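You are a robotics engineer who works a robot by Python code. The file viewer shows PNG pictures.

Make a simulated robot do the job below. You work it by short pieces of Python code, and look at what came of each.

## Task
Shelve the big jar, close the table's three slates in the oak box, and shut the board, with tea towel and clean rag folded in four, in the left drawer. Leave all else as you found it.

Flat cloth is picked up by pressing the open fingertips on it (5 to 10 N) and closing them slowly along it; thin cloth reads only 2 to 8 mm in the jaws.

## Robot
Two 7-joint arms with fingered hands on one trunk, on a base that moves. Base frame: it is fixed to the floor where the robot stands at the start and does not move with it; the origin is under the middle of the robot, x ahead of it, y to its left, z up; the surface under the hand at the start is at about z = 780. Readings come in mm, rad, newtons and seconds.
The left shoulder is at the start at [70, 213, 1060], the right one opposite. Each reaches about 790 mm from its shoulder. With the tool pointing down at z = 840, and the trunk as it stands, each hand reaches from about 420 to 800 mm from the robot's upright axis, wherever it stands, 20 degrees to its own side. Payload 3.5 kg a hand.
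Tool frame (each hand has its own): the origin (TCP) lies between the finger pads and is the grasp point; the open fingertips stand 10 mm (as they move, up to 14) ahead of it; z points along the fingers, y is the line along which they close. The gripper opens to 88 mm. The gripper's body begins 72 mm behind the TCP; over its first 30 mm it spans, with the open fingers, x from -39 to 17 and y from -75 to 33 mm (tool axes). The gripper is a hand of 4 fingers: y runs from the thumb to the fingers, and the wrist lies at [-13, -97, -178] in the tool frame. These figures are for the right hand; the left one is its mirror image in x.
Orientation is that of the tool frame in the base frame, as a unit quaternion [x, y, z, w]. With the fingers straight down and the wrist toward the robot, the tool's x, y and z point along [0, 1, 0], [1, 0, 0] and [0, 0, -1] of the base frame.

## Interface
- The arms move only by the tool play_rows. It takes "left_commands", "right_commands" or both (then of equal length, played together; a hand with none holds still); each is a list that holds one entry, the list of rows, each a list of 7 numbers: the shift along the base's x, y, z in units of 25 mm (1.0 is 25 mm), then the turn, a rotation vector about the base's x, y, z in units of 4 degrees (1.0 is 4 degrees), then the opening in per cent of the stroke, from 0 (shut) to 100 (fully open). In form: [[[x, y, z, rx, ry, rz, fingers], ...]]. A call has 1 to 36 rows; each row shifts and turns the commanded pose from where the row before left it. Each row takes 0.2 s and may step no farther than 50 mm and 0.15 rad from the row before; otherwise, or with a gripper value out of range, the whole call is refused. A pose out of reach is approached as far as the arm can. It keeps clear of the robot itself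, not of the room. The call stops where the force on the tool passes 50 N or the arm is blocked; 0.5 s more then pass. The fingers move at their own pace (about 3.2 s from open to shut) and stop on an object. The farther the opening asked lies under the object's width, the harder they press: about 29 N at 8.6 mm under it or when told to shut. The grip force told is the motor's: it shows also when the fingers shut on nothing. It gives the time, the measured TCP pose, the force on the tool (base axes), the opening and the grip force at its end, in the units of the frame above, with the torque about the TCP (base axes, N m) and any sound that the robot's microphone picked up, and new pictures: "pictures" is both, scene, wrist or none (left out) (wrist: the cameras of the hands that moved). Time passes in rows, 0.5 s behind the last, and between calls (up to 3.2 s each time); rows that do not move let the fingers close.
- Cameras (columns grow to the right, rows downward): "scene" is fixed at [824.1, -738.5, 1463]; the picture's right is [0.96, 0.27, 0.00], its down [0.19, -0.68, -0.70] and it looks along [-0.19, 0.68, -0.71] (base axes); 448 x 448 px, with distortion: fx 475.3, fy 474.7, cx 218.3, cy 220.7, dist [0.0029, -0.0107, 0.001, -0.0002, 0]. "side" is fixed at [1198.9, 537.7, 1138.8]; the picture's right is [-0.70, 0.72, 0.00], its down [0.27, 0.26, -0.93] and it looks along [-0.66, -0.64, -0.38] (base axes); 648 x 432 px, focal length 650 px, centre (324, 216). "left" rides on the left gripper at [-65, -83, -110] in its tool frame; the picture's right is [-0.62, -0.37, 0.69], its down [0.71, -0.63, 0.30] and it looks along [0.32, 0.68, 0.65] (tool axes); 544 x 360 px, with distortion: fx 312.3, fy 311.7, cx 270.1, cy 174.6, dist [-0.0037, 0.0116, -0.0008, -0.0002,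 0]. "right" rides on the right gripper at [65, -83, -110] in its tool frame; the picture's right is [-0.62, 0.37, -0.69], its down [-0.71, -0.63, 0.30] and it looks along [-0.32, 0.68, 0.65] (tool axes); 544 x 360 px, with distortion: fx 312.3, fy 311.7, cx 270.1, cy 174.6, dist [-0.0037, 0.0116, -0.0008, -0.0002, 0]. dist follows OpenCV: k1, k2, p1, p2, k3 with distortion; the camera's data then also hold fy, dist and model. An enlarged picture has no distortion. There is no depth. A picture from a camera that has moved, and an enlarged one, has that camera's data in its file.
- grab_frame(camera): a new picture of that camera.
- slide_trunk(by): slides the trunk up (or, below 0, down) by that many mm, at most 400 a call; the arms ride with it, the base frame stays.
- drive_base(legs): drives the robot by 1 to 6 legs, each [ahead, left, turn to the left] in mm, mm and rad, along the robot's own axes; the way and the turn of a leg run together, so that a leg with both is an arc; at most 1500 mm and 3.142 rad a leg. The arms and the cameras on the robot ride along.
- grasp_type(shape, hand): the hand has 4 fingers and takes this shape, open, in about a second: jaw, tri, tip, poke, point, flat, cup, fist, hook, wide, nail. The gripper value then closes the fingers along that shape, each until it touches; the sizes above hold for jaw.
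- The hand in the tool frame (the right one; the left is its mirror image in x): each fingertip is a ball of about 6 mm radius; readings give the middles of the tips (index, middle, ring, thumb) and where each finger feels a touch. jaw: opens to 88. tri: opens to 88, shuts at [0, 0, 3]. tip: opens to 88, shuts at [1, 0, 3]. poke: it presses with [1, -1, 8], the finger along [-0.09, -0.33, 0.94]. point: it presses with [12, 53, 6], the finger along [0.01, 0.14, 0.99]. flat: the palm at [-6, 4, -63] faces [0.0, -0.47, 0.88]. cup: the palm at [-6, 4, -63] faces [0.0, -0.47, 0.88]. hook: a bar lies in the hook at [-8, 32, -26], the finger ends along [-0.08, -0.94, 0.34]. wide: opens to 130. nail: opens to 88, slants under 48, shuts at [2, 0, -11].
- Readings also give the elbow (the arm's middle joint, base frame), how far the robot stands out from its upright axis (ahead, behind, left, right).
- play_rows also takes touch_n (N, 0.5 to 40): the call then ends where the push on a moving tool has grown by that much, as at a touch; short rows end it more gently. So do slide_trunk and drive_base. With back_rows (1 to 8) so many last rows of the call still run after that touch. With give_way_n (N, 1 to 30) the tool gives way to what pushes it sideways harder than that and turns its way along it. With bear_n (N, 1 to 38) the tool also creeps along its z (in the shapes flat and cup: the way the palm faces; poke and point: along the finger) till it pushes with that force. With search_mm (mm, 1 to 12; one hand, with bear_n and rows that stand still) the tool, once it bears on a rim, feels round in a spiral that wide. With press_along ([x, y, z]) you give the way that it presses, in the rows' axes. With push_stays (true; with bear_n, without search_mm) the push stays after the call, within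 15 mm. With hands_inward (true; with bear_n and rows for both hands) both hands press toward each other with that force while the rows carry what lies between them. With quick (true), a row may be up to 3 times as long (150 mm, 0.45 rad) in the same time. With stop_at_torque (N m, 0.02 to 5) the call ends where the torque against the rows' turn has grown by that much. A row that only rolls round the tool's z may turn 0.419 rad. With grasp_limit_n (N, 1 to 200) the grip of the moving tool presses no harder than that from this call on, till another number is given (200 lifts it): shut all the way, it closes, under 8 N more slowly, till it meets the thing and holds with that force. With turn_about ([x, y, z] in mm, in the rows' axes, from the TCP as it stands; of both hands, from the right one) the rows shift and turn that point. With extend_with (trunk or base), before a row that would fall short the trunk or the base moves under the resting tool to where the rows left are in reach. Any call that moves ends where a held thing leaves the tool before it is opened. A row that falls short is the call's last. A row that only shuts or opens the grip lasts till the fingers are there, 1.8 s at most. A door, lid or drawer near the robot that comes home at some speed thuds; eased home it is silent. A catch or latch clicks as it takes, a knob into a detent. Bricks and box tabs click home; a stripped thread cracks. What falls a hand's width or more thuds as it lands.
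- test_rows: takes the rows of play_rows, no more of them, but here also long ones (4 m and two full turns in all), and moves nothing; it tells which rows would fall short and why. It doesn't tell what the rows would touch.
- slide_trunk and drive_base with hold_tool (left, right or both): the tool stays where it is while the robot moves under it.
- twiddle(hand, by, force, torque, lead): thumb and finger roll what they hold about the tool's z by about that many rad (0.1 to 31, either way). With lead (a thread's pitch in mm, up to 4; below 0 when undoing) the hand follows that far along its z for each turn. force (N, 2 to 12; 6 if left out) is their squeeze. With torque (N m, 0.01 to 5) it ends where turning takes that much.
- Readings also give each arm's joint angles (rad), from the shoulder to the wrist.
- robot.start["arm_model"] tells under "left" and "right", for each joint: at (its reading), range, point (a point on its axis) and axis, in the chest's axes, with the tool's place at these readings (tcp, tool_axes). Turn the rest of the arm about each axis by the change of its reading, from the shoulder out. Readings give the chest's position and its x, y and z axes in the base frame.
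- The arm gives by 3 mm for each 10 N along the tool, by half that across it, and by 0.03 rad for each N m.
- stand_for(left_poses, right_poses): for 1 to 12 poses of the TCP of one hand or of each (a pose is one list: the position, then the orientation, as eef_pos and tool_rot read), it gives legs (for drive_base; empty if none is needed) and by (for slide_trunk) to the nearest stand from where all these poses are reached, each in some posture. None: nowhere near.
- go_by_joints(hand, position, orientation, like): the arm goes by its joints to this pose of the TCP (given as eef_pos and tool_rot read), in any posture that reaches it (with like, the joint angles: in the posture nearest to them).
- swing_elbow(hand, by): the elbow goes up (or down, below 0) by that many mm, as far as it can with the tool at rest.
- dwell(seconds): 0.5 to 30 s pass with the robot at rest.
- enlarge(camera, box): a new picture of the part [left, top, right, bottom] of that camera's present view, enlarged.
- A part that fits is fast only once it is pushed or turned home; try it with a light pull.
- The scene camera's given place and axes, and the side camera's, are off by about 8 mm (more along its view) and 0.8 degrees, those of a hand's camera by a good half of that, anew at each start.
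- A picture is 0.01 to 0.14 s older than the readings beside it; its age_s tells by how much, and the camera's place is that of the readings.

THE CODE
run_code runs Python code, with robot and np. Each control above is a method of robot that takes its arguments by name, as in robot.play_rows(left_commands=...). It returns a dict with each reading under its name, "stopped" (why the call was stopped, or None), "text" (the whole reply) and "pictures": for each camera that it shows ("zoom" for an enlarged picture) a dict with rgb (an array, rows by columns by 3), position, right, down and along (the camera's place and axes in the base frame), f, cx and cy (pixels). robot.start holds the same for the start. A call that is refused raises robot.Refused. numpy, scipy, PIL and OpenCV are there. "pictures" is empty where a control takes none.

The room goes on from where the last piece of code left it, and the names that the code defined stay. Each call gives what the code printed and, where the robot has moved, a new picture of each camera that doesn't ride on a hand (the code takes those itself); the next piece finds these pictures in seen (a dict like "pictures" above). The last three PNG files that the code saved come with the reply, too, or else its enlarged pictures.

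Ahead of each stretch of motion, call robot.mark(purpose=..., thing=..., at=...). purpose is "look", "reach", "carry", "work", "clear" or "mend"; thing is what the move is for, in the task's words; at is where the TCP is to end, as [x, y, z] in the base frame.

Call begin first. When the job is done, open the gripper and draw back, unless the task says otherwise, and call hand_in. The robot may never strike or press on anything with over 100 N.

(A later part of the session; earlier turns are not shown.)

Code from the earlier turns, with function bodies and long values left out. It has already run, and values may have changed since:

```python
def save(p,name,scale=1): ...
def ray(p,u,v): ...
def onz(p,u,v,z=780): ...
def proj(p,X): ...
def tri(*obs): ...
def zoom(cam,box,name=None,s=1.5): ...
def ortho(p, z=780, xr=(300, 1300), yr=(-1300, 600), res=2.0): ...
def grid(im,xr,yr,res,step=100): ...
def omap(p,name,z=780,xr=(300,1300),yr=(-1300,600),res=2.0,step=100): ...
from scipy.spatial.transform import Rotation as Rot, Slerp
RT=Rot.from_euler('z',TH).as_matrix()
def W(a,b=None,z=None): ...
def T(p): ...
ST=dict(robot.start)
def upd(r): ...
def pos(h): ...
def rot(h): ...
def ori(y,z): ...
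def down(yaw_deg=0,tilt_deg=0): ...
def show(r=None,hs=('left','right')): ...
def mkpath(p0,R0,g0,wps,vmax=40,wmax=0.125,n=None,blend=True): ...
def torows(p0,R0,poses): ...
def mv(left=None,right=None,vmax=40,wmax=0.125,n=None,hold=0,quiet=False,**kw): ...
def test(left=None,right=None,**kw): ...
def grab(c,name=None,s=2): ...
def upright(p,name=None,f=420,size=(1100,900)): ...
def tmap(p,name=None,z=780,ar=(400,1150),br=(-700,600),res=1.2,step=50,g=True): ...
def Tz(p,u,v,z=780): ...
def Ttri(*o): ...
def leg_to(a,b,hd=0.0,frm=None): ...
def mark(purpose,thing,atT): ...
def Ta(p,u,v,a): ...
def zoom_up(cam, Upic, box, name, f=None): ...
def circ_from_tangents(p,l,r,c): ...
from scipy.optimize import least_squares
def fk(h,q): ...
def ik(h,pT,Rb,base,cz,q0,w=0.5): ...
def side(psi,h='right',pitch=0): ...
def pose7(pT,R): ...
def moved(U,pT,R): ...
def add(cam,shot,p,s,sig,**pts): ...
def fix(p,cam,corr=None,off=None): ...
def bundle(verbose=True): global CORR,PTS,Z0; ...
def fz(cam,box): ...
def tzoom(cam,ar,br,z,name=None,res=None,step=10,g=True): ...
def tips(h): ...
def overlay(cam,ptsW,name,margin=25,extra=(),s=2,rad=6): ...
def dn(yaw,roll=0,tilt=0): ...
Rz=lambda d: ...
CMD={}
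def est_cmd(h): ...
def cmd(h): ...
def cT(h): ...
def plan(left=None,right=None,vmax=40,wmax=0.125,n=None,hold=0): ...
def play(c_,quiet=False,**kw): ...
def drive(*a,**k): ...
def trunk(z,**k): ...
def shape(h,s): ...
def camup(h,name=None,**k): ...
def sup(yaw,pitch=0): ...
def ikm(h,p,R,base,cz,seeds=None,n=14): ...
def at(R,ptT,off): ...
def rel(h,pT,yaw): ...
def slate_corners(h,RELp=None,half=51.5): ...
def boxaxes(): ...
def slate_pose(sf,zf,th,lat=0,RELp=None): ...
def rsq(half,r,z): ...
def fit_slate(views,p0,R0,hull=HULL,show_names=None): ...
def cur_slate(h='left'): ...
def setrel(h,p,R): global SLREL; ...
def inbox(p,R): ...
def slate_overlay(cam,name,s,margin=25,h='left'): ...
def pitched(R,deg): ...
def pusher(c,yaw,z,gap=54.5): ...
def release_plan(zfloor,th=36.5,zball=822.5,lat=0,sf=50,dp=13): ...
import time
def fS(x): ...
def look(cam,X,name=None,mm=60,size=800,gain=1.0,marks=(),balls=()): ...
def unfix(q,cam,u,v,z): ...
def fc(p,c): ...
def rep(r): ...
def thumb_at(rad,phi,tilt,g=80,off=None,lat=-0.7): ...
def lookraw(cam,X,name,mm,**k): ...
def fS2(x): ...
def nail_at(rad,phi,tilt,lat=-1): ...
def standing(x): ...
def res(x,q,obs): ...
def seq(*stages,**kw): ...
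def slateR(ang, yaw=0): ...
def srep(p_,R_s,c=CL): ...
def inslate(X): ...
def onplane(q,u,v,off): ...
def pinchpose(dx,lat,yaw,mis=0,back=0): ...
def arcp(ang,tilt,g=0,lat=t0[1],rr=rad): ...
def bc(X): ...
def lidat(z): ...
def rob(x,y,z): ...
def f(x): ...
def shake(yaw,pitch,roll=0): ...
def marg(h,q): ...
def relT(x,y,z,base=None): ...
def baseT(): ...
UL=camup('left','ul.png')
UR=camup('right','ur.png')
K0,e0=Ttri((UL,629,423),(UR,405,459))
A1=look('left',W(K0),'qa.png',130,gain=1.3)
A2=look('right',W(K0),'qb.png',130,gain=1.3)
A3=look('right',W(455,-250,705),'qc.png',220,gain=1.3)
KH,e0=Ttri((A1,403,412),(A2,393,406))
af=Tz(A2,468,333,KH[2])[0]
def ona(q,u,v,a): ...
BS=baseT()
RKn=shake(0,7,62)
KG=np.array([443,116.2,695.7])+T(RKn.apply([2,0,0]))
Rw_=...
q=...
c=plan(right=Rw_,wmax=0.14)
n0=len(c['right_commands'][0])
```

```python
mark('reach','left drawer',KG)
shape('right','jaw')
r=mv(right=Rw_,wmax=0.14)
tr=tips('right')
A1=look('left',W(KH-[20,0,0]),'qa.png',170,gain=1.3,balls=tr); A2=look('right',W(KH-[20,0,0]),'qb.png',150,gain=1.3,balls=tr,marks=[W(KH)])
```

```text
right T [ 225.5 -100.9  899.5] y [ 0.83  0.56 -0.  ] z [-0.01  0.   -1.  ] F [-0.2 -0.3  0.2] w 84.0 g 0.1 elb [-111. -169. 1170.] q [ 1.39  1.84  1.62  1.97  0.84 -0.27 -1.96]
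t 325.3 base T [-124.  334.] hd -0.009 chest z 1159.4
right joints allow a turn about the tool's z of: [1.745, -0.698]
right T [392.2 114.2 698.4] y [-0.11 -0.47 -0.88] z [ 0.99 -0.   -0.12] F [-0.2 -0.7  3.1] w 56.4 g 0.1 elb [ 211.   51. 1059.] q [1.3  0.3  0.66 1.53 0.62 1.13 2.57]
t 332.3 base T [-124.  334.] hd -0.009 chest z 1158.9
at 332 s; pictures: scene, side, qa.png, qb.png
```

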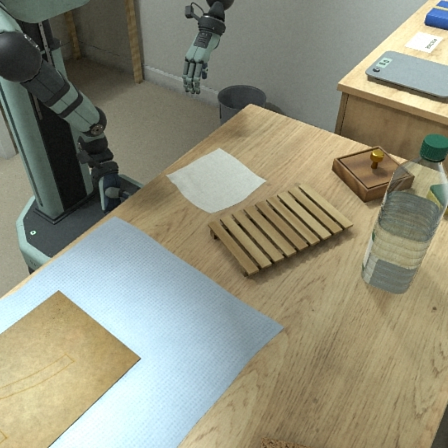

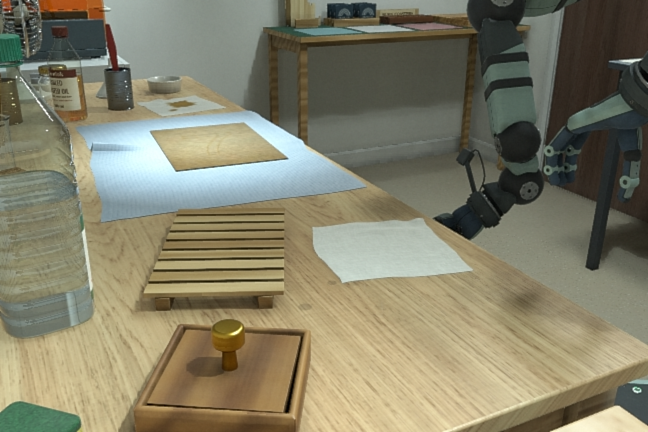

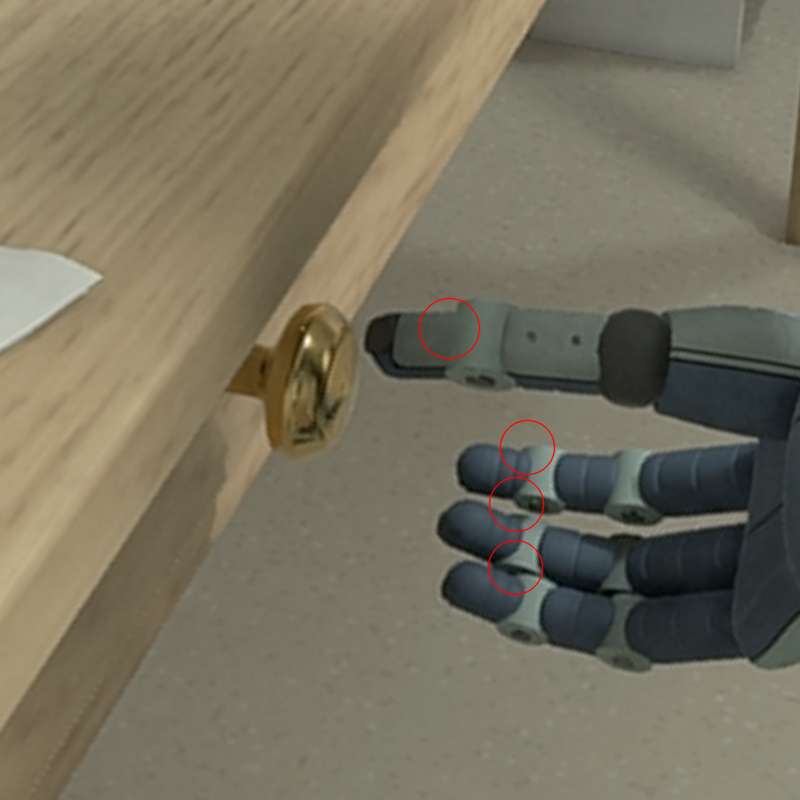

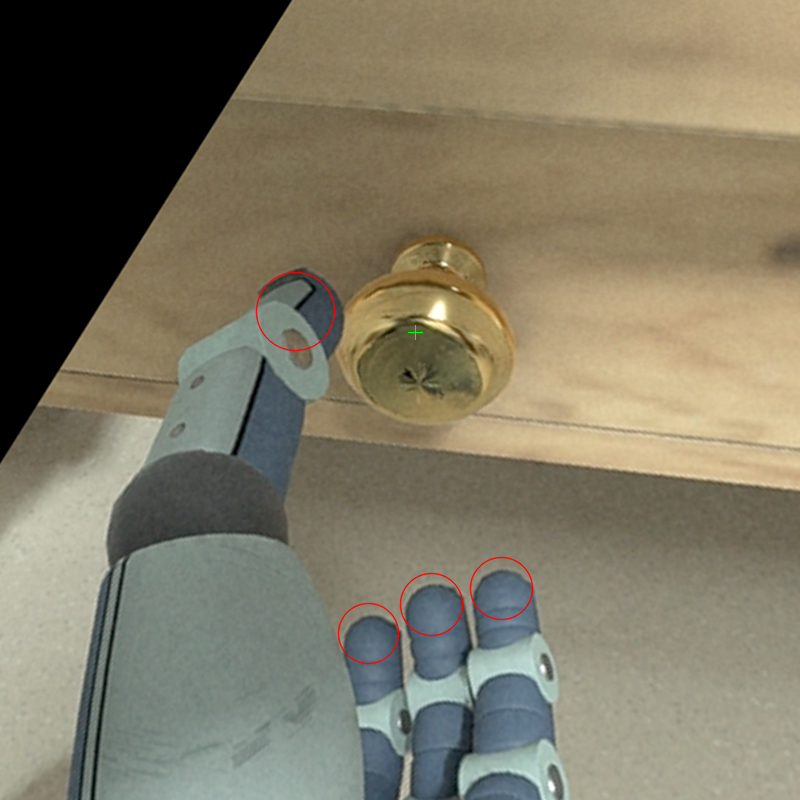

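```python
KH2,e0=Ttri((A1,362,360),(A2,427,341)); print(KH2,e0)
KG=KH2+[8,0,0]+T(RKn.apply([2,0,0]))
CMD['right']=(pos('right'),rot('right')) if 'right' not in CMD else CMD['right']
mark('reach','left drawer',KG)
r=mv(right=[(W(KG-[22,0,0]),RKn,60),(W(KG),RKn,60)],vmax=5,touch_n=3)
A1=look('left',W(KH-[10,0,0]),'qa.png',130,gain=1.3); A2=look('right',W(KH2),'qb.png',130,gain=1.3)
```

```text
[424.3 112.8 701.8] [0.4, 0.4]
right joints allow a turn about the tool's z of: [1.92, -1.571]
right T [432.  110.1 702.6] y [-0.11 -0.47 -0.88] z [ 0.99  0.   -0.12] F [-0.2 -0.3  3.3] w 53.6 g 0.0 elb [ 217.   58. 1067.] q [1.33 0.27 0.64 1.41 0.55 1.   2.5 ]
t 334.6 base T [-124.  334.] hd -0.009 chest z 1158.9
at 335 s; pictures: scene, side, qa.png, qb.png
```

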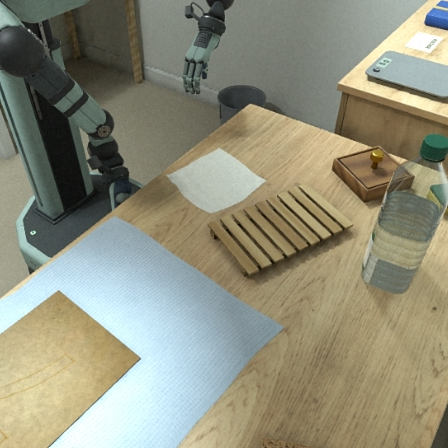

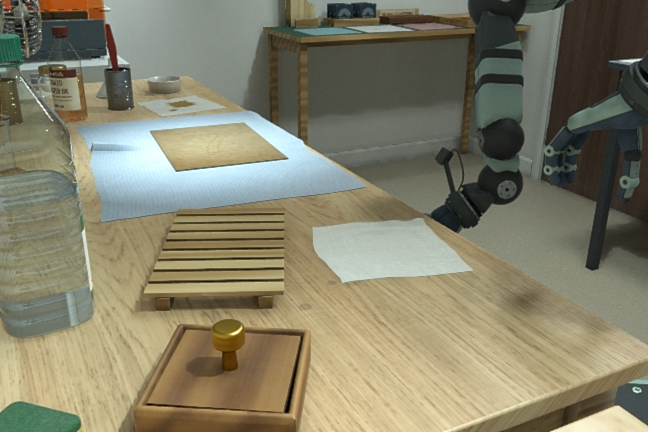

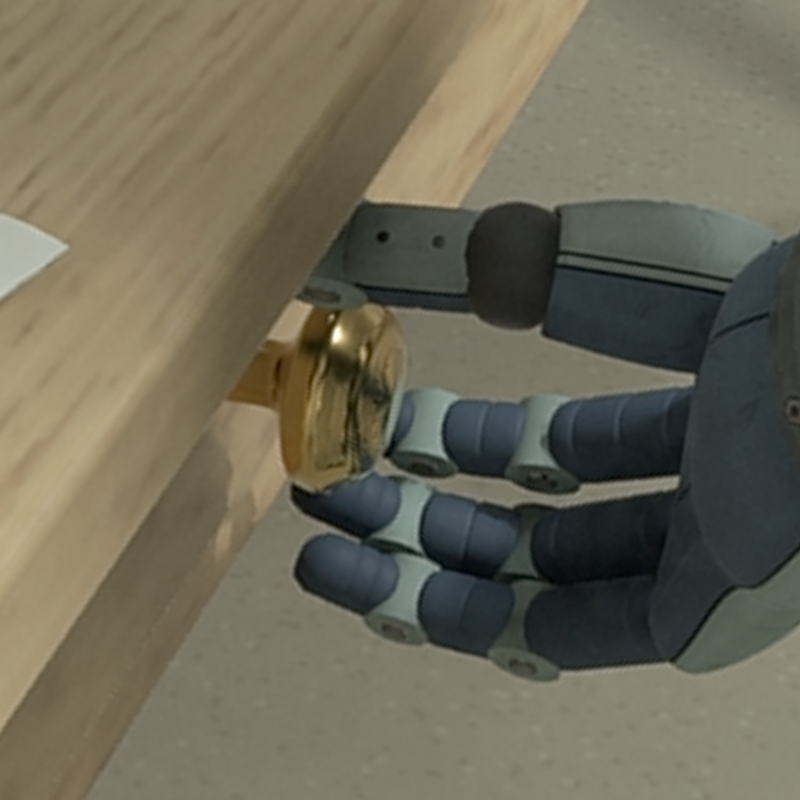

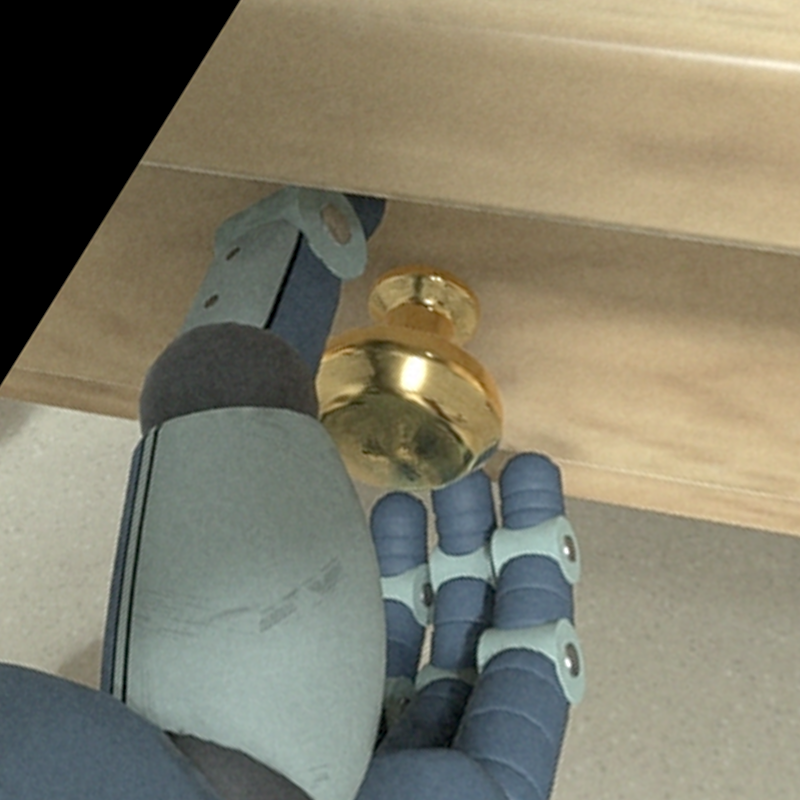

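```python
KG=KG+[3,0,-3]
c=plan(right=[(W(KG),RKn,55)],n=2); c['right_commands'][0]+=[[0,0,0,0,0,0,0]]*2
r=play(c,grasp_limit_n=200); print(ST['right_fingertips'],r.get('right_touch'))
A1=look('left',W(KH-[10,0,0]),'qa.png',130,gain=1.3,size=600); A2=look('right',W(KH2),'qb.png',130,gain=1.3,size=600)
```

```text
right joints allow a turn about the tool's z of: [2.618, -1.571]
right T [439.3 111.1 703.2] y [-0.1  -0.47 -0.88] z [ 0.99 -0.   -0.11] F [5.2 1.4 8.8] w 16.5 g 29.4 elb [ 217.   62. 1066.] q [1.32 0.26 0.63 1.38 0.54 0.99 2.49]
t 337.3 base T [-124.  334.] hd -0.007 chest z 1159.0
[[4.8, 11.4, 3.3], [-8.8, 10.5, 1.8], [-23.1, 6.9, -0.2], [-0.4, -12.0, 0.2]] [[5.1, 16.2, -6.4], [-9.5, 14.6, -5.2], None, [1.3, -15.1, -3.9]]
at 337 s; pictures: scene, side, qa.png, qb.png
```

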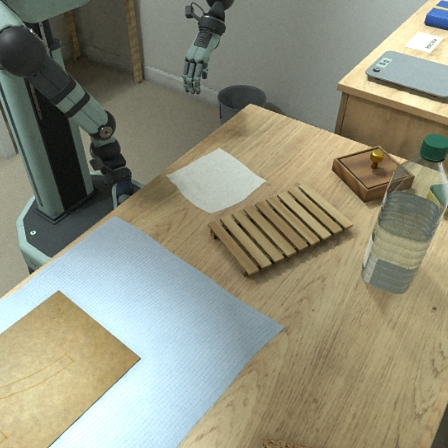

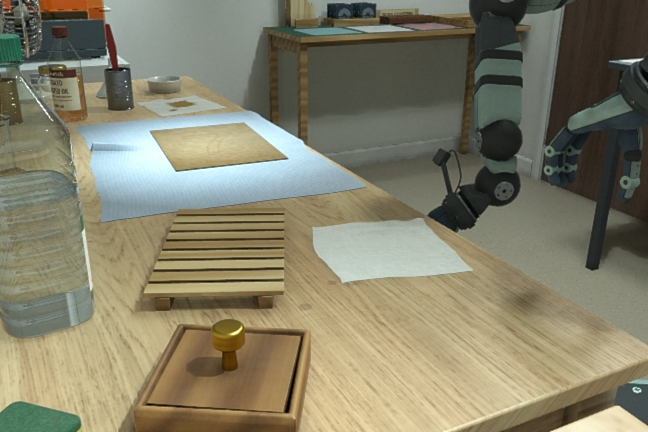

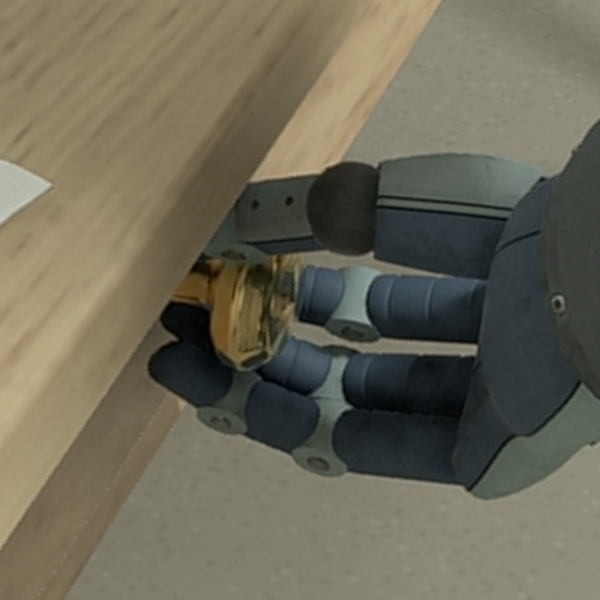

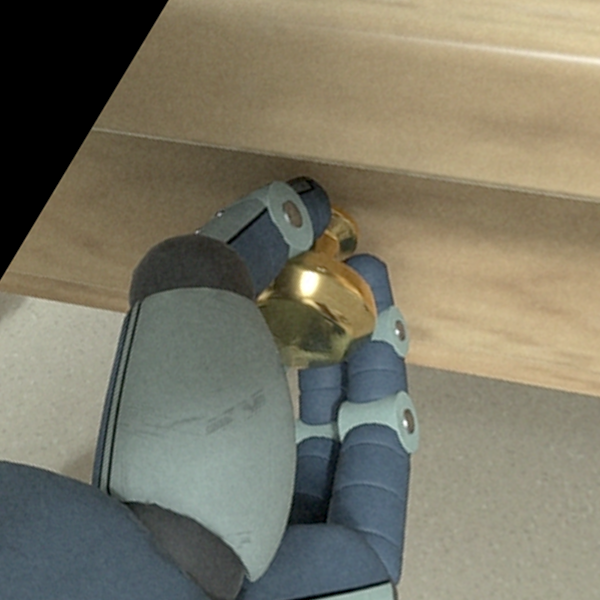

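```python
PULL=np.array([-1,-0.0094,0]); KG=cT('right')+[0,0.5,2.5]
mark('work','left drawer',KG+300*PULL)
r=mv(right=[(W(KG+30*PULL),RKn,0)],vmax=5,touch_n=32); print(ST['right_fingertips'])
if not r.get('stopped'):
    r=mv(right=[(W(KG+220*PULL),RKn,0)],vmax=22); print(ST['right_fingertips'])
UL=camup('left','ul.png')
```

```text
right joints allow a turn about the tool's z of: [1.745, -2.094]
right T [407.8 110.2 704.5] y [-0.1  -0.47 -0.88] z [ 0.99  0.   -0.11] F [ 3.4 -0.8  5.8] w 15.4 g 29.0 elb [ 213.   49. 1065.] q [1.32 0.3  0.66 1.5  0.58 1.09 2.52]
t 339.3 base T [-125.  334.] hd -0.009 chest z 1158.9
[[4.0, 11.6, 3.0], [-10.2, 10.6, 2.3], [-23.1, 6.9, -0.2], [-0.7, -12.2, -0.1]]
right joints allow a turn about the tool's z of: [2.793, -1.396]
right T [217.5 107.2 705.3] y [-0.1  -0.47 -0.88] z [ 0.99 -0.   -0.11] F [ 2.  -3.6 10.4] w 14.7 g 29.1 elb [-64. -26. 903.] q [-0.04  0.62  1.77  1.85 -1.47  0.76 -0.19]
t 343.6 base T [-124.  334.] hd -0.009 chest z 1159.4
[[6.2, 11.2, 3.0], [-10.2, 10.6, 2.3], [-23.8, 5.4, 0.1], [0.2, -11.9, -0.2]]
at 344 s; pictures: scene, side, ul.png
```

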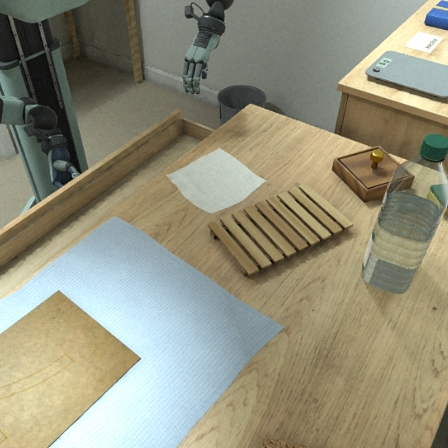

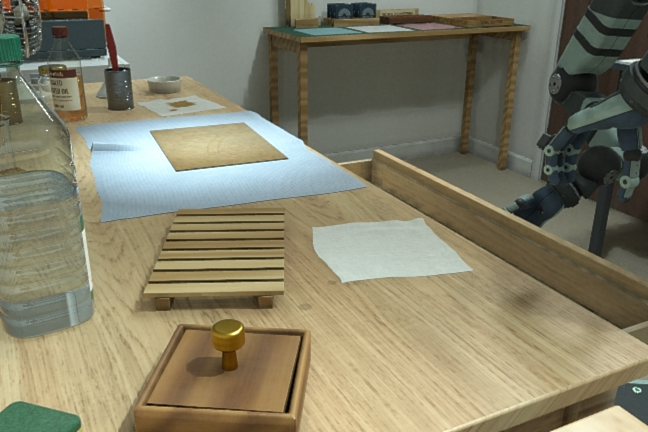

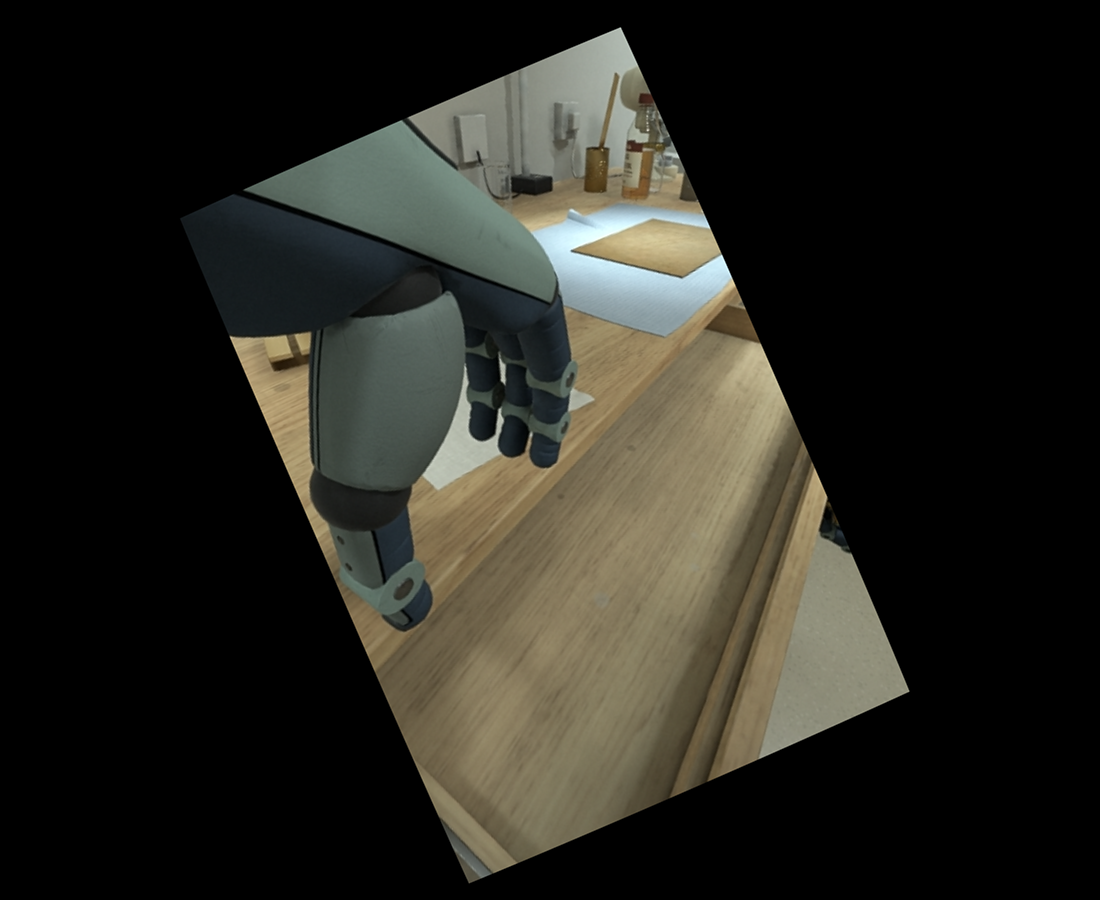

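```python
for d in (300,340,380,420):
    print(d,end=' '); r=test(right=[(W(KG+d*PULL+[0,-1,1.5]),RKn,0)],vmax=22)
print('front top corners',Ttri((fix(seen['scene'],'scene'),180,112),(fix(seen['side'],'side'),648,318)) if False else '', Tz(fix(seen['scene'],'scene'),180,112,745),Tz(fix(seen['side'],'side'),374,150,745))
```

```text
300 5 rows: every row is in reach
right fingertips at the last pose, as now bent (base frame): [[162.0, 43.0, 696.0], [166.0, 58.0, 691.0], [169.0, 72.0, 688.0], [167.0, 59.0, 715.0]]
340 7 rows: every row is in reach
right fingertips at the last pose, as now bent (base frame): [[125.0, 56.0, 696.0], [128.0, 71.0, 690.0], [131.0, 85.0, 687.0], [130.0, 72.0, 714.0]]
380 9 rows: every row is in reach
right fingertips at the last pose, as now bent (base frame): [[87.0, 70.0, 696.0], [91.0, 85.0, 691.0], [93.0, 99.0, 688.0], [92.0, 86.0, 715.0]]
420 11 rows: every row is in reach
right fingertips at the last pose, as now bent (base frame): [[49.0, 83.0, 696.0], [53.0, 98.0, 690.0], [56.0, 112.0, 687.0], [54.0, 99.0, 714.0]]
front top corners  [248.3 469.2 745. ] [ 253.1 -246.2  745. ]
at 344 s; pictures: scene, side
```

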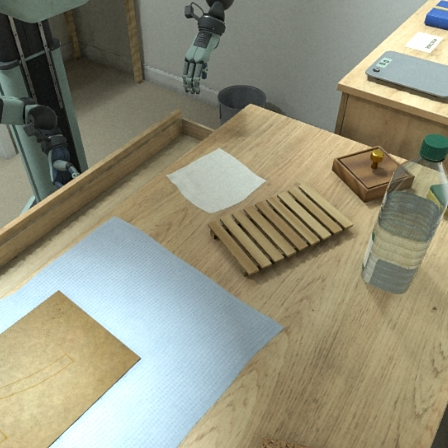

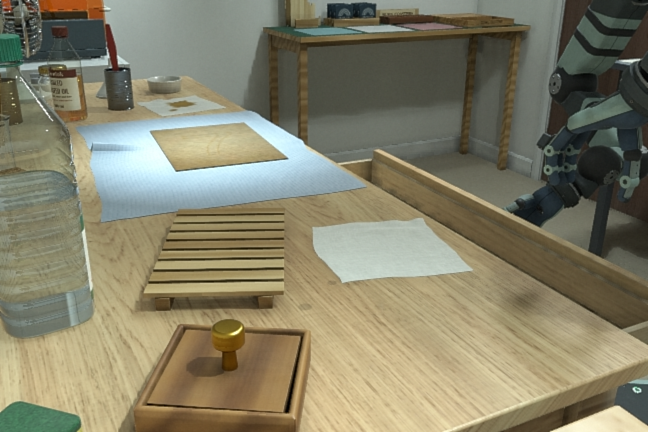

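```python
mark('work','left drawer',KG+370*PULL)
r=mv(right=[(W(KG+370*PULL+[0,-2,3]),RKn,0)],vmax=12,touch_n=16); print(ST['right_fingertips'])
UL=camup('left','ul.png')
```

```text
right joints allow a turn about the tool's z of: [2.618, -0.175]
right T [ 67.8 104.3 707.4] y [-0.1  -0.47 -0.88] z [ 0.99 -0.   -0.11] F [ 3.8 -2.2  5.8] w 15.4 g 29.3 elb [-210.  -12.  945.] q [-0.66  0.57  2.05  1.94 -1.39  0.26 -0.24]
t 350.0 base T [-124.  334.] hd -0.009 chest z 1160.2
[[6.8, 10.5, 2.9], [-7.9, 10.5, 1.7], [-22.5, 7.5, 0.1], [0.2, -11.9, -0.2]]
at 350 s; pictures: scene, side, ul.png
```

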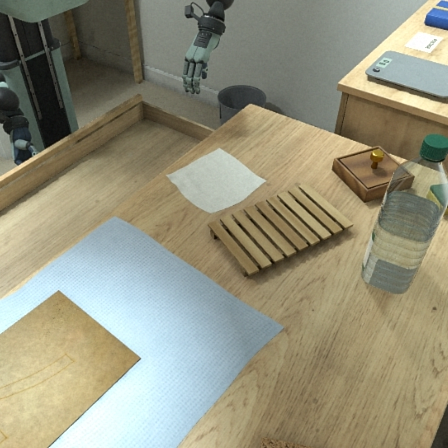

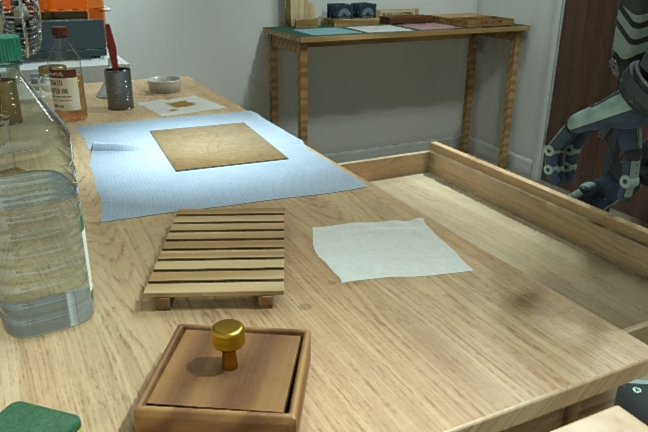

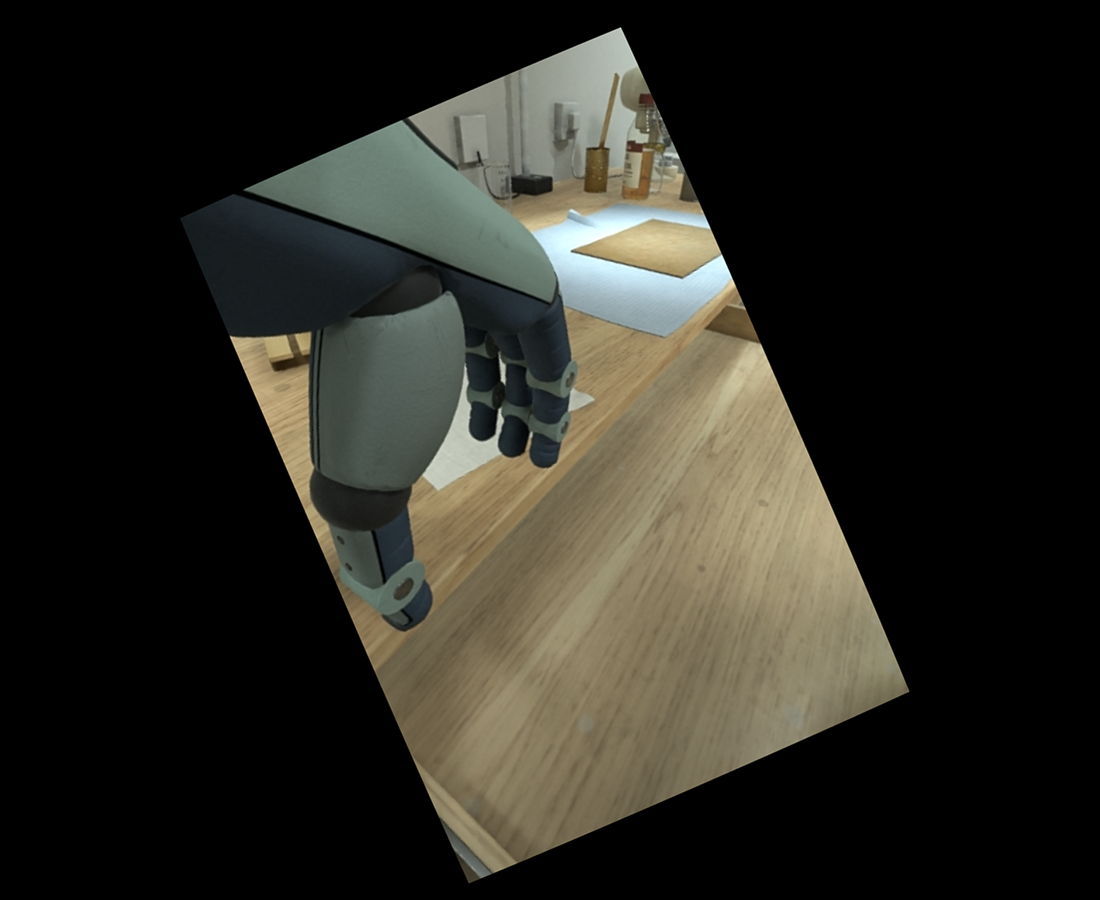

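```python
B1=look('scene',W(120,460,700),'qa.png',260,size=800); B2=look('side',W(130,-230,700),'qb.png',300,size=800)
sd=fix(seen['side'],'side'); sc=fix(seen['scene'],'scene')
```

```text
at 350 s; pictures: qa.png, qb.png
```

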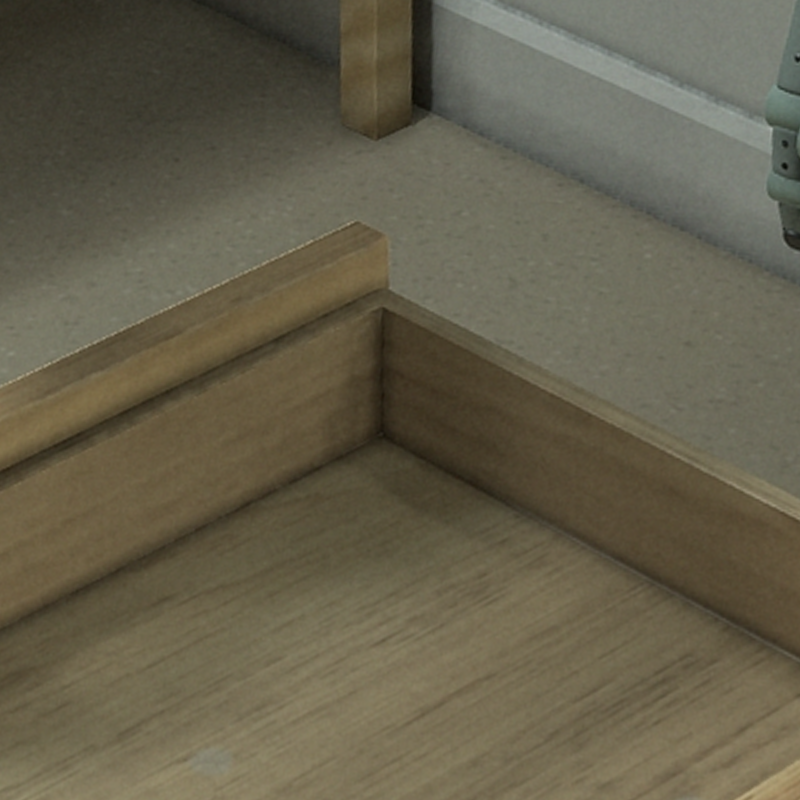

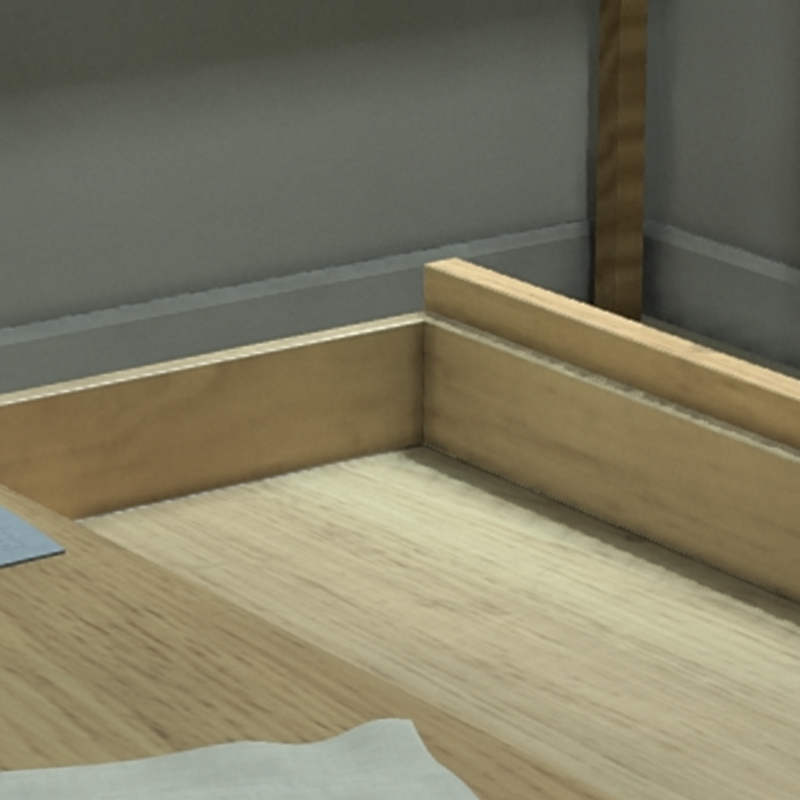

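```python
def lineab(p1,p2):
    "edge along b seen at its left end in B1 and right end in B2"
    def f(x):
        return np.concatenate([proj(B1,W(x[0]-0.0094*(x[2]-115),x[2],x[1]))[0]-p1,proj(B2,W(x[0]-0.0094*(x[3]-115),x[3],x[1]))[0]-p2])
    return least_squares(f,[100,700,470,-240]).x.round(1)
print('front top outer (a,z,bl,br)',lineab((357,222),(455,258)))
print('front top inner',lineab((388,234),(425,265)))
print('rim inner',lineab((383,307),(423,320)))
print('floor',lineab((382,435),(423,444)))
```

```text
front top outer (a,z,bl,br) [  83.8  743.1  478.6 -254. ]
front top inner [  93.1  740.4  483.7 -260.5]
rim inner [ 107.2  725.1  467.8 -242.3]
floor [ 105.3  674.8  469.1 -244.9]
at 350 s; pictures: none, as the robot has not moved
```

```python
RAGC=np.array([528.,259,0]); RY=-13.5
ra=np.array([np.cos(np.radians(RY)),np.sin(np.radians(RY)),0]); rl=np.array([-ra[1],ra[0],0])
RLr=down(RY-90); RRr=down(RY+90)
# pinch centres lie 7 mm to the ring side of the TCP
for base in[(20,260,0),(0,280,-0.12),(30,300,-0.12)]:
  for cz in(1060,1120):
    o=[]
    for h,R,s_ in(('left',RLr,-60),('right',RRr,48)):
        for dl,z in((0,787),(0,900),(45,795)):
            s=ikm(h,RAGC+s_*ra+dl*rl+[0,0,z],R,base,cz,n=4); o.append(None if s is None else round(s[0],2))
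    for h in('left','right'):
        for p in((528,275,787),(340,330,690),(270,330,690)):
            s=ikm(h,p,down(RY if p[2]>700 else 0),base,cz,n=4); o.append(None if s is None else round(s[0],2))
    print(base,cz,o)
```

```text
(20, 260, 0) 1060 [0.57, 0.63, 0.64, 0.5, 0.54, 0.38, 0.58, 0.16, 0.04, 0.27, 0.18, 0.03]
(20, 260, 0) 1120 [0.51, 0.61, 0.58, 0.46, 0.53, 0.34, 0.57, 0.33, 0.22, 0.26, 0.34, 0.19]
(0, 280, -0.12) 1060 [0.66, 0.64, 0.73, 0.32, 0.36, 0.21, 0.64, 0.17, 0.05, 0.19, 0.28, 0.13]
(0, 280, -0.12) 1120 [0.6, 0.7, 0.68, 0.29, 0.34, 0.19, 0.65, 0.34, 0.24, 0.18, 0.44, 0.3]
(30, 300, -0.12) 1060 [0.69, 0.65, 0.72, 0.43, 0.47, 0.31, 0.56, 0.15, 0.02, 0.26, 0.22, 0.07]
(30, 300, -0.12) 1120 [0.62, 0.7, 0.71, 0.38, 0.45, 0.27, 0.59, 0.33, 0.18, 0.25, 0.39, 0.24]
at 350 s; pictures: none, as the robot has not moved
```

```python
pR=cT('right'); BS=baseT(); NB=(20,270,-0.03)
def torel(p,base): c,s=np.cos(base[2]),np.sin(base[2]); d=np.array(p[:2])-base[:2]; return (c*d[0]+s*d[1],-s*d[0]+c*d[1],p[2])
HL=RAGC-60*ra+[0,0,850]; HR=RAGC+48*ra+[0,0,850]
dy=np.degrees(BS[2]-NB[2])
hl=relT(*torel(HL,NB)); hr=relT(*torel(HR,NB)); print(hl,hr)
stA=dict(right=[(W(pR),RKn,62)],n=1); stB=dict(right=[(W(pR-[2,0,0]),RKn,62)],n=1)
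stC=dict(right=[(W(pR-[32,0,0]),RKn,62),(W(pR+[-30,-10,75]),shake(0,18,55),62),(W(150,70,840),shake(0,48,20),55),(W(300,90,870),shake(0,85,-35),50),(W(hr),down(RY+90+dy),50)],left=[(W(hl),down(RY-90+dy),50)],wmax=0.145,vmax=45)
c=seq(stC); print(len(c['right_commands'][0]))
q=np.array(ST['right_joint angles'])
for p,R,g in mkpath(*cmd('right'),62,stC['right'],wmax=0.145,vmax=45)[::3]:
    q,e_,el,wr=ik('right',T(p),R,BS,1160,q); P_=[T(p+R.apply(o)) for o in[(0,45,9),(-39,50,-20),(20,50,-20),(-39,33,-72),(0,-45,9)]]
    print(T(p).round(0),q,e_,'low',min(P_,key=lambda x:x[2]).round(0))
if len(c['right_commands'][0])>36:
    c=seq(dict(stC,n=36))
try: print(robot.test_rows(**c)['text'][:700])
except Exception as ex: print(ex)
```

```text
[325.01 346.62 850.  ] [430.53 323.62 850.  ]
33
[ 43. 106. 705.] [-0.7   0.55  2.03  1.91 -1.41  0.22 -0.21] 0.0 low [ 16. 117. 646.]
[ 58.  91. 792.] [-0.95  0.39  2.29  2.49 -1.45  0.35 -1.19] 0.0 low [ 14.  86. 742.]
[120.  77. 824.] [-0.76 -0.11  2.55  2.49 -1.45  0.39 -2.15] 33.3 low [ 67.  52. 792.]
[179.  74. 846.] [-0.6  -0.38  2.55  2.49 -1.45  0.21 -2.87] 56.3 low [179.  30. 832.]
[236.  81. 857.] [-0.49 -0.1   2.55  2.42 -1.45  0.41 -2.98] 101.4 low [249.  38. 849.]
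[292.  89. 868.] [ 0.25  0.69  2.55  2.28 -0.04  1.99 -1.54] 11.7 low [270. 127. 857.]
[321. 128. 867.] [ 0.29  0.59  2.55  2.24 -0.06  1.83 -1.95] 0.0 low [284. 153. 855.]
[345. 171. 863.] [ 0.26  0.43  2.55  2.16 -0.5   1.62 -2.8 ] 0.0 low [302. 178. 852.]
[370. 215. 859.] [ 0.27  0.24  2.55  2.08 -0.28  1.53 -2.98] 50.5 low [327. 203. 848.]
[394. 258. 856.] [ 0.31  0.12  2.55  1.91  0.12  1.38 -2.98] 105.2 low [360. 229. 845.]
[418. 302. 852.] [ 0.93  0.24  2.55  1.22  1.38  0.51 -2.3 ] 0.0 low [400. 261. 842.]
right hand would fall short: row 4, 5, 6, 7, 8, 9, 10, 11, 12, 13, 14, 15, 16, 17 (row 4: the arm would meet the robot's body; short by 13.0 mm and 0.07 rad; another posture of the arm reaches the last pose; with extend_with the robot looks for a place from which the rows are in reach)
left fingertips at the last pose, as now bent (base frame): [[400.0, 184.0, 847.0], [412.0, 176.0, 847.0], [424.0, 168.0, 850.0], [444.0, 243.0, 848.0]]
right fingertips at the last pose, as now bent (base frame): [[515.0, 167.0, 848.0], [528.0, 160.0, 849.0], [539.0, 149.0, 851.0], [509.0, 145.0, 851.0]]
at 350 s; pictures: scene, side
```

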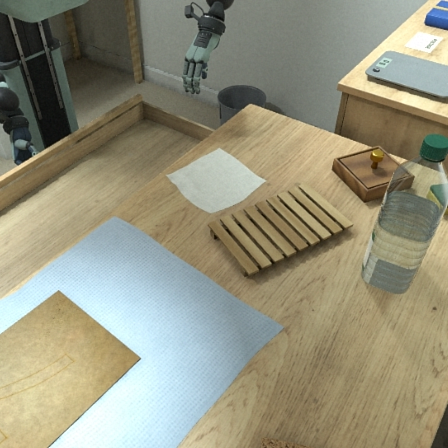

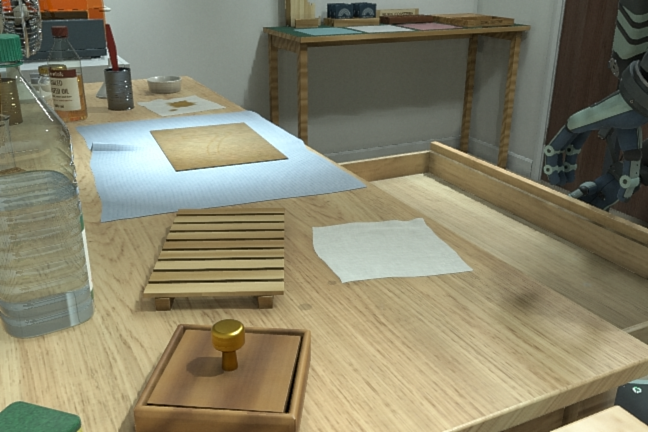

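```python
def tryR(wps,h='right',verbose=False,n=None):
    c=plan(**{h:wps},wmax=0.145,vmax=45); nn=len(c[h+'_commands'][0])
    if nn>36: c=plan(**{h:wps},n=36)
    t=robot.test_rows(**c)['text'].split('\n')[0]; print(nn,t[:230]); return t
RH=down(RY+90+dy)
A0=(W(pR-[32,0,0]),RKn,62)
cands={
'a':[A0,(W(35,-20,760),shake(-25,15,62),62),(W(90,-110,840),shake(-35,25,45),62),(W(260,-70,880),shake(0,60,10),55),(W(360,100,870),down(0),50),(W(hr),RH,50)],
'b':[A0,(W(35,-20,760),shake(-25,25,62),62),(W(100,-100,840),shake(-20,45,40),62),(W(280,-30,880),down(-30),55),(W(hr),RH,50)],
'c':[A0,(W(40,10,770),shake(-20,10,62),62),(W(110,-40,830),shake(-15,10,62),62),(W(300,-10,850),shake(0,30,40),55),(W(380,60,870),down(-40),50),(W(hr),RH,50)],
'd':[A0,(W(40,0,770),shake(-20,10,90),62),(W(110,-60,830),shake(-15,15,130),62),(W(300,40,850),down(110,-30),55),(W(hr),RH,50)],
}
for k,w in cands.items(): print(k,end=' '); tryR(w)
```

```text
a 39 right hand would fall short: row 5, 6, 7, 8, 9, 10, 11, 12, 13, 14, 15, 16, 17, 18, 19, 20, 21, 22, 24, 25, 26, 27, 28, 29, 30, 31, 32, 33, 34, 35, 36 (row 5: joint 3, 5 at its end (1 is at the shoulder); short by 26.0 mm and 0.07
b 38 right hand would fall short: row 5, 6, 7, 8, 9, 36 (row 5: joint 3, 5 at its end (1 is at the shoulder); short by 11.0 mm and 0.035 rad; another posture of the arm reaches the last pose; with extend_with the robot looks for a plac
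c 38 right hand would fall short: row 6, 7, 8, 9, 10, 11, 12, 13, 14, 25, 26, 27, 28, 29, 30, 31, 32, 33, 34, 35, 36 (row 6: joint 3, 4, 5 at its end (1 is at the shoulder); short by 23.0 mm and 0.035 rad; another posture of the arm re
d 26 right hand would fall short: row 15, 16, 17, 18, 19, 20, 21, 22, 23, 24, 25, 26 (row 15: joint 3, 7 at its end (1 is at the shoulder); short by 27.0 mm and 0.122 rad; another posture of the arm reaches the last pose; with extend_w
at 350 s; pictures: scene, side
```

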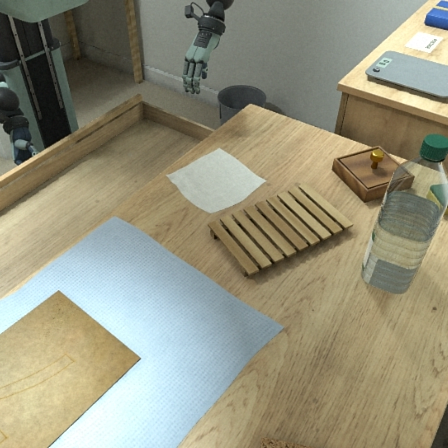

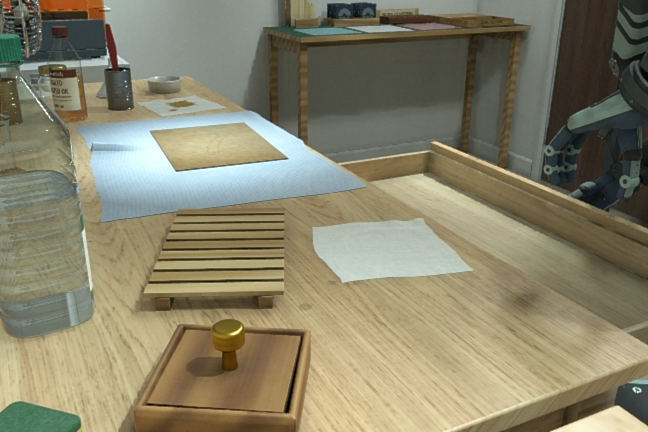

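```python
def fkT(h,q,base=None,cz=None):
    base=baseT() if base is None else base; cz=ST['chest position'][2] if cz is None else cz
    p,R,pts=fk(h,q); Rc=Rot.from_euler('z',base[2]).as_matrix()
    return Rc@p+[base[0],base[1],cz],Rot.from_matrix(RT@Rc@R),[Rc@x+[base[0],base[1],cz] for x in pts]
HANDP={'right':[(0,45,9),(-30,45,6),(-39,55,-20),(20,55,-20),(-39,33,-72),(17,33,-72),(0,-45,9),(0,-75,-72),(85,-83,-110),(65,-103,-110),(65,-83,-90)]}
HANDP['left']=[(-x,y,z) for x,y,z in HANDP['right']]
def clear_(h,pT,R):
    "smallest clearance of the hand from drawer front / table"
    m=1e9
    for o in HANDP[h]:
        X=pT+T(R.apply(o)); 
        d1=np.hypot(max(84-X[0],0,X[0]-108),max(X[2]-743,0)) if X[1]>-270 else 1e9
        d2=np.hypot(max(413-X[0],0),max(X[2]-778,0)); m=min(m,d1,d2)
    return round(m)
q0=np.array(ST['right_joint angles']); qg=ikm('right',hr,RH,BS,1160,n=10); print(qg); qg=qg[1]
qa=ik('right',pR-[32,0,0],RKn,BS,1160,q0)[0]
best=None
for qv in [qa+np.array([d1,d2,d3,d4,d5,0,d7]) for d1 in(-0.15,0,0.15) for d2 in(0.3,0.55) for d3 in(-0.2,0,0.2) for d4 in(0.1,0.3) for d5 in(0.1,0.4) for d7 in(-0.2,0.2)]:
    Q=[qa+(qv-qa)*t for t in np.linspace(0.2,1,5)]+[qv+(qg-qv)*t for t in np.linspace(0.05,1,20)]
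    P_=[fkT('right',q) for q in Q]; cl=[clear_('right',p,R) for p,R,_ in P_]
    L_=sum(np.linalg.norm(P_[i+1][0]-P_[i][0]) for i in range(len(P_)-1))
    sc_=min(min(cl[:3])+15,min(cl[3:]),45)-L_*0.02
    if best is None or sc_>best[0]: best=(sc_,qv,Q,P_,cl,L_)
print(best[0],best[1],best[5]); 
for (p,R,pts),c_l in list(zip(best[3],best[4]))[::2]: M=RT.T@R.as_matrix(); print(p.round(0),M[:,1].round(2),M[:,2].round(2),c_l)
```

```text
(0.5414300000000001, array([ 1.82,  0.14,  0.59,  1.26, -0.03, -0.47, -1.36]), 0.0, array([ 232.,   93., 1210.]), array([ 422.,  226., 1028.]))
-8.554825237509423 [-0.57  1.1   2.22  2.2  -1.32  0.2  -0.4 ] 877.7412618754712
[ 66.  77. 723.] [-0.03 -0.54 -0.84] [ 1.    0.05 -0.07] 10
[133.  33. 775.] [ 0.15 -0.65 -0.74] [0.98 0.18 0.03] 9
[195.  10. 845.] [ 0.33 -0.72 -0.6 ] [0.94 0.33 0.12] 50
[225.  81. 831.] [ 0.5  -0.67 -0.55] [0.85 0.51 0.15] 71
[251. 162. 829.] [ 0.69 -0.57 -0.45] [0.7  0.69 0.18] 110
[268. 247. 836.] [ 0.85 -0.42 -0.31] [0.48 0.85 0.19] 111
[271. 326. 846.] [ 0.97 -0.21 -0.13] [0.23 0.96 0.15] 98
[264. 390. 850.] [1.   0.04 0.08] [-0.04  1.    0.02] 97
[257. 432. 842.] [0.92 0.31 0.25] [-0.27  0.95 -0.19] 100
[262. 445. 824.] [0.74 0.56 0.36] [-0.39  0.8  -0.46] 92
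[292. 428. 807.] [0.53 0.78 0.35] [-0.37  0.58 -0.72] 68
[351. 385. 809.] [0.33 0.92 0.22] [-0.23  0.3  -0.93] 33
[431. 323. 850.] [ 0.22  0.98 -0.  ] [ 0. -0. -1.] 63
at 350 s; pictures: none, as the robot has not moved
```

```python
def okrows(c):
    t=robot.test_rows(**c)['text'].split('\n')[0]; return ('every row' in t),t
rs=np.random.RandomState(1); found=[]; t0=time.time()
for k in range(120):
    if time.time()-t0>200 or len(found)>=5: break
    w=[A0,(W(rs.uniform(25,45),rs.uniform(-10,50),rs.uniform(760,790)),shake(rs.uniform(-25,0),rs.uniform(5,25),rs.uniform(62,95)),62),
       (W(rs.uniform(90,140),rs.uniform(-60,20),rs.uniform(820,840)),shake(rs.uniform(-25,5),rs.uniform(5,40),rs.uniform(70,125)),62),
       (W(rs.uniform(270,380),rs.uniform(-60,120),rs.uniform(850,900)),down(rs.uniform(-60,130),rs.uniform(-35,10)) if k%2 else shake(rs.uniform(-10,30),rs.uniform(35,70),rs.uniform(60,150)),55),(W(hr),RH,50)]
    ps=mkpath(*cmd('right'),62,w,wmax=0.145,vmax=45)
    if len(ps)>36: continue
    cl=[clear_('right',T(p),R) for p,R,g in ps]
    if min(cl[2:])<15: continue
    ok,t=okrows(plan(right=w,wmax=0.145,vmax=45))
    if ok: found.append((len(ps),min(cl[2:]),w)); print(k,len(ps),min(cl[2:]),[T(x[0]).round(0).tolist() for x in w])
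    elif k<30: print(k,t[28:110])
print(k,time.time()-t0)
```

```text
0  row 7, 8, 9, 10, 11, 12, 13, 14, 15, 16, 17, 18, 19, 20, 21, 22, 23, 24, 25, 26, 
1  row 9, 10, 11, 12, 13, 14, 15, 16, 17, 18, 19, 20, 21, 22, 23 (row 9: joint 4 at 
2  row 7, 8, 9, 10, 11, 12, 13, 14, 15, 16, 17, 18, 19, 20, 21, 23, 24, 25, 26, 27, 
4  row 7, 8, 9, 10, 11, 18, 19, 20, 21, 22, 23, 24, 25 (row 7: joint 4 at its end (1
5  row 10, 11, 12, 13, 14, 15, 16, 17, 18, 19, 21, 24, 25, 26 (row 10: joint 4 at it
6  row 5, 6, 7, 8, 9, 10, 11, 12, 15, 16, 17, 18, 19, 20, 21, 22, 23, 24, 25, 26, 27
7  row 5, 6, 7, 11, 12, 13, 14, 15, 16, 17, 18, 19, 20, 21, 22, 23, 24, 25, 26, 27, 
9  row 7, 8, 9, 10, 11, 12, 13, 14, 15, 16, 17, 18, 19, 20, 21, 22, 23, 24, 25, 26 (
10  row 7, 8, 9, 10, 11, 12, 13, 14, 15, 16, 17, 18, 19, 20, 21, 22, 23, 24, 25 (row 
11  row 7, 8, 9, 10, 11, 12, 13, 14, 15, 16, 17, 18, 19, 20, 21, 24, 25, 26, 27, 28 (
12  row 6, 7, 8, 9, 10, 11, 12, 13, 14, 15, 16, 17, 18, 19, 20, 21, 22, 23, 24, 25, 2
14  row 5, 6, 7, 8, 9, 10, 11, 12, 13, 14, 15, 16, 17, 18, 19, 20, 21, 22, 23, 24, 25
15  row 17, 18, 19, 20, 21, 22, 23, 24, 25, 26, 27, 32, 33, 34, 35, 36 (row 17: joint
16  row 7, 8, 9, 10, 11, 12, 13, 14, 15, 16, 17, 18, 19, 20, 22, 23, 24, 25, 26, 27, 
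18  row 6, 7, 8, 9, 10, 11, 12, 13, 14, 16, 17, 18, 19, 20, 21, 22, 23, 24, 25, 26, 2
19  row 7, 8, 9, 10, 11, 12, 13, 14, 15, 16, 17, 18, 19, 20, 21, 22, 23 (row 7: joint
22  row 6, 7, 8, 9, 10, 11, 12, 13, 14, 15, 16, 17, 18, 19, 20, 21, 22, 23, 24, 25, 2
23  row 6, 7, 8, 9, 10, 11, 12, 13, 14, 15, 16, 17, 18, 19, 20, 23, 24, 25, 26 (row 6
24  row 6, 7, 8, 9, 10, 11, 12, 13, 14, 15, 16, 17, 18, 19, 20, 21, 22, 23, 24, 25, 2
27  row 5, 6, 7, 8, 9, 10, 11, 12, 13, 14, 15, 16, 17, 18, 19, 20, 21, 22, 23, 27, 28
119 22.300652265548706
at 350 s; pictures: scene, side
```

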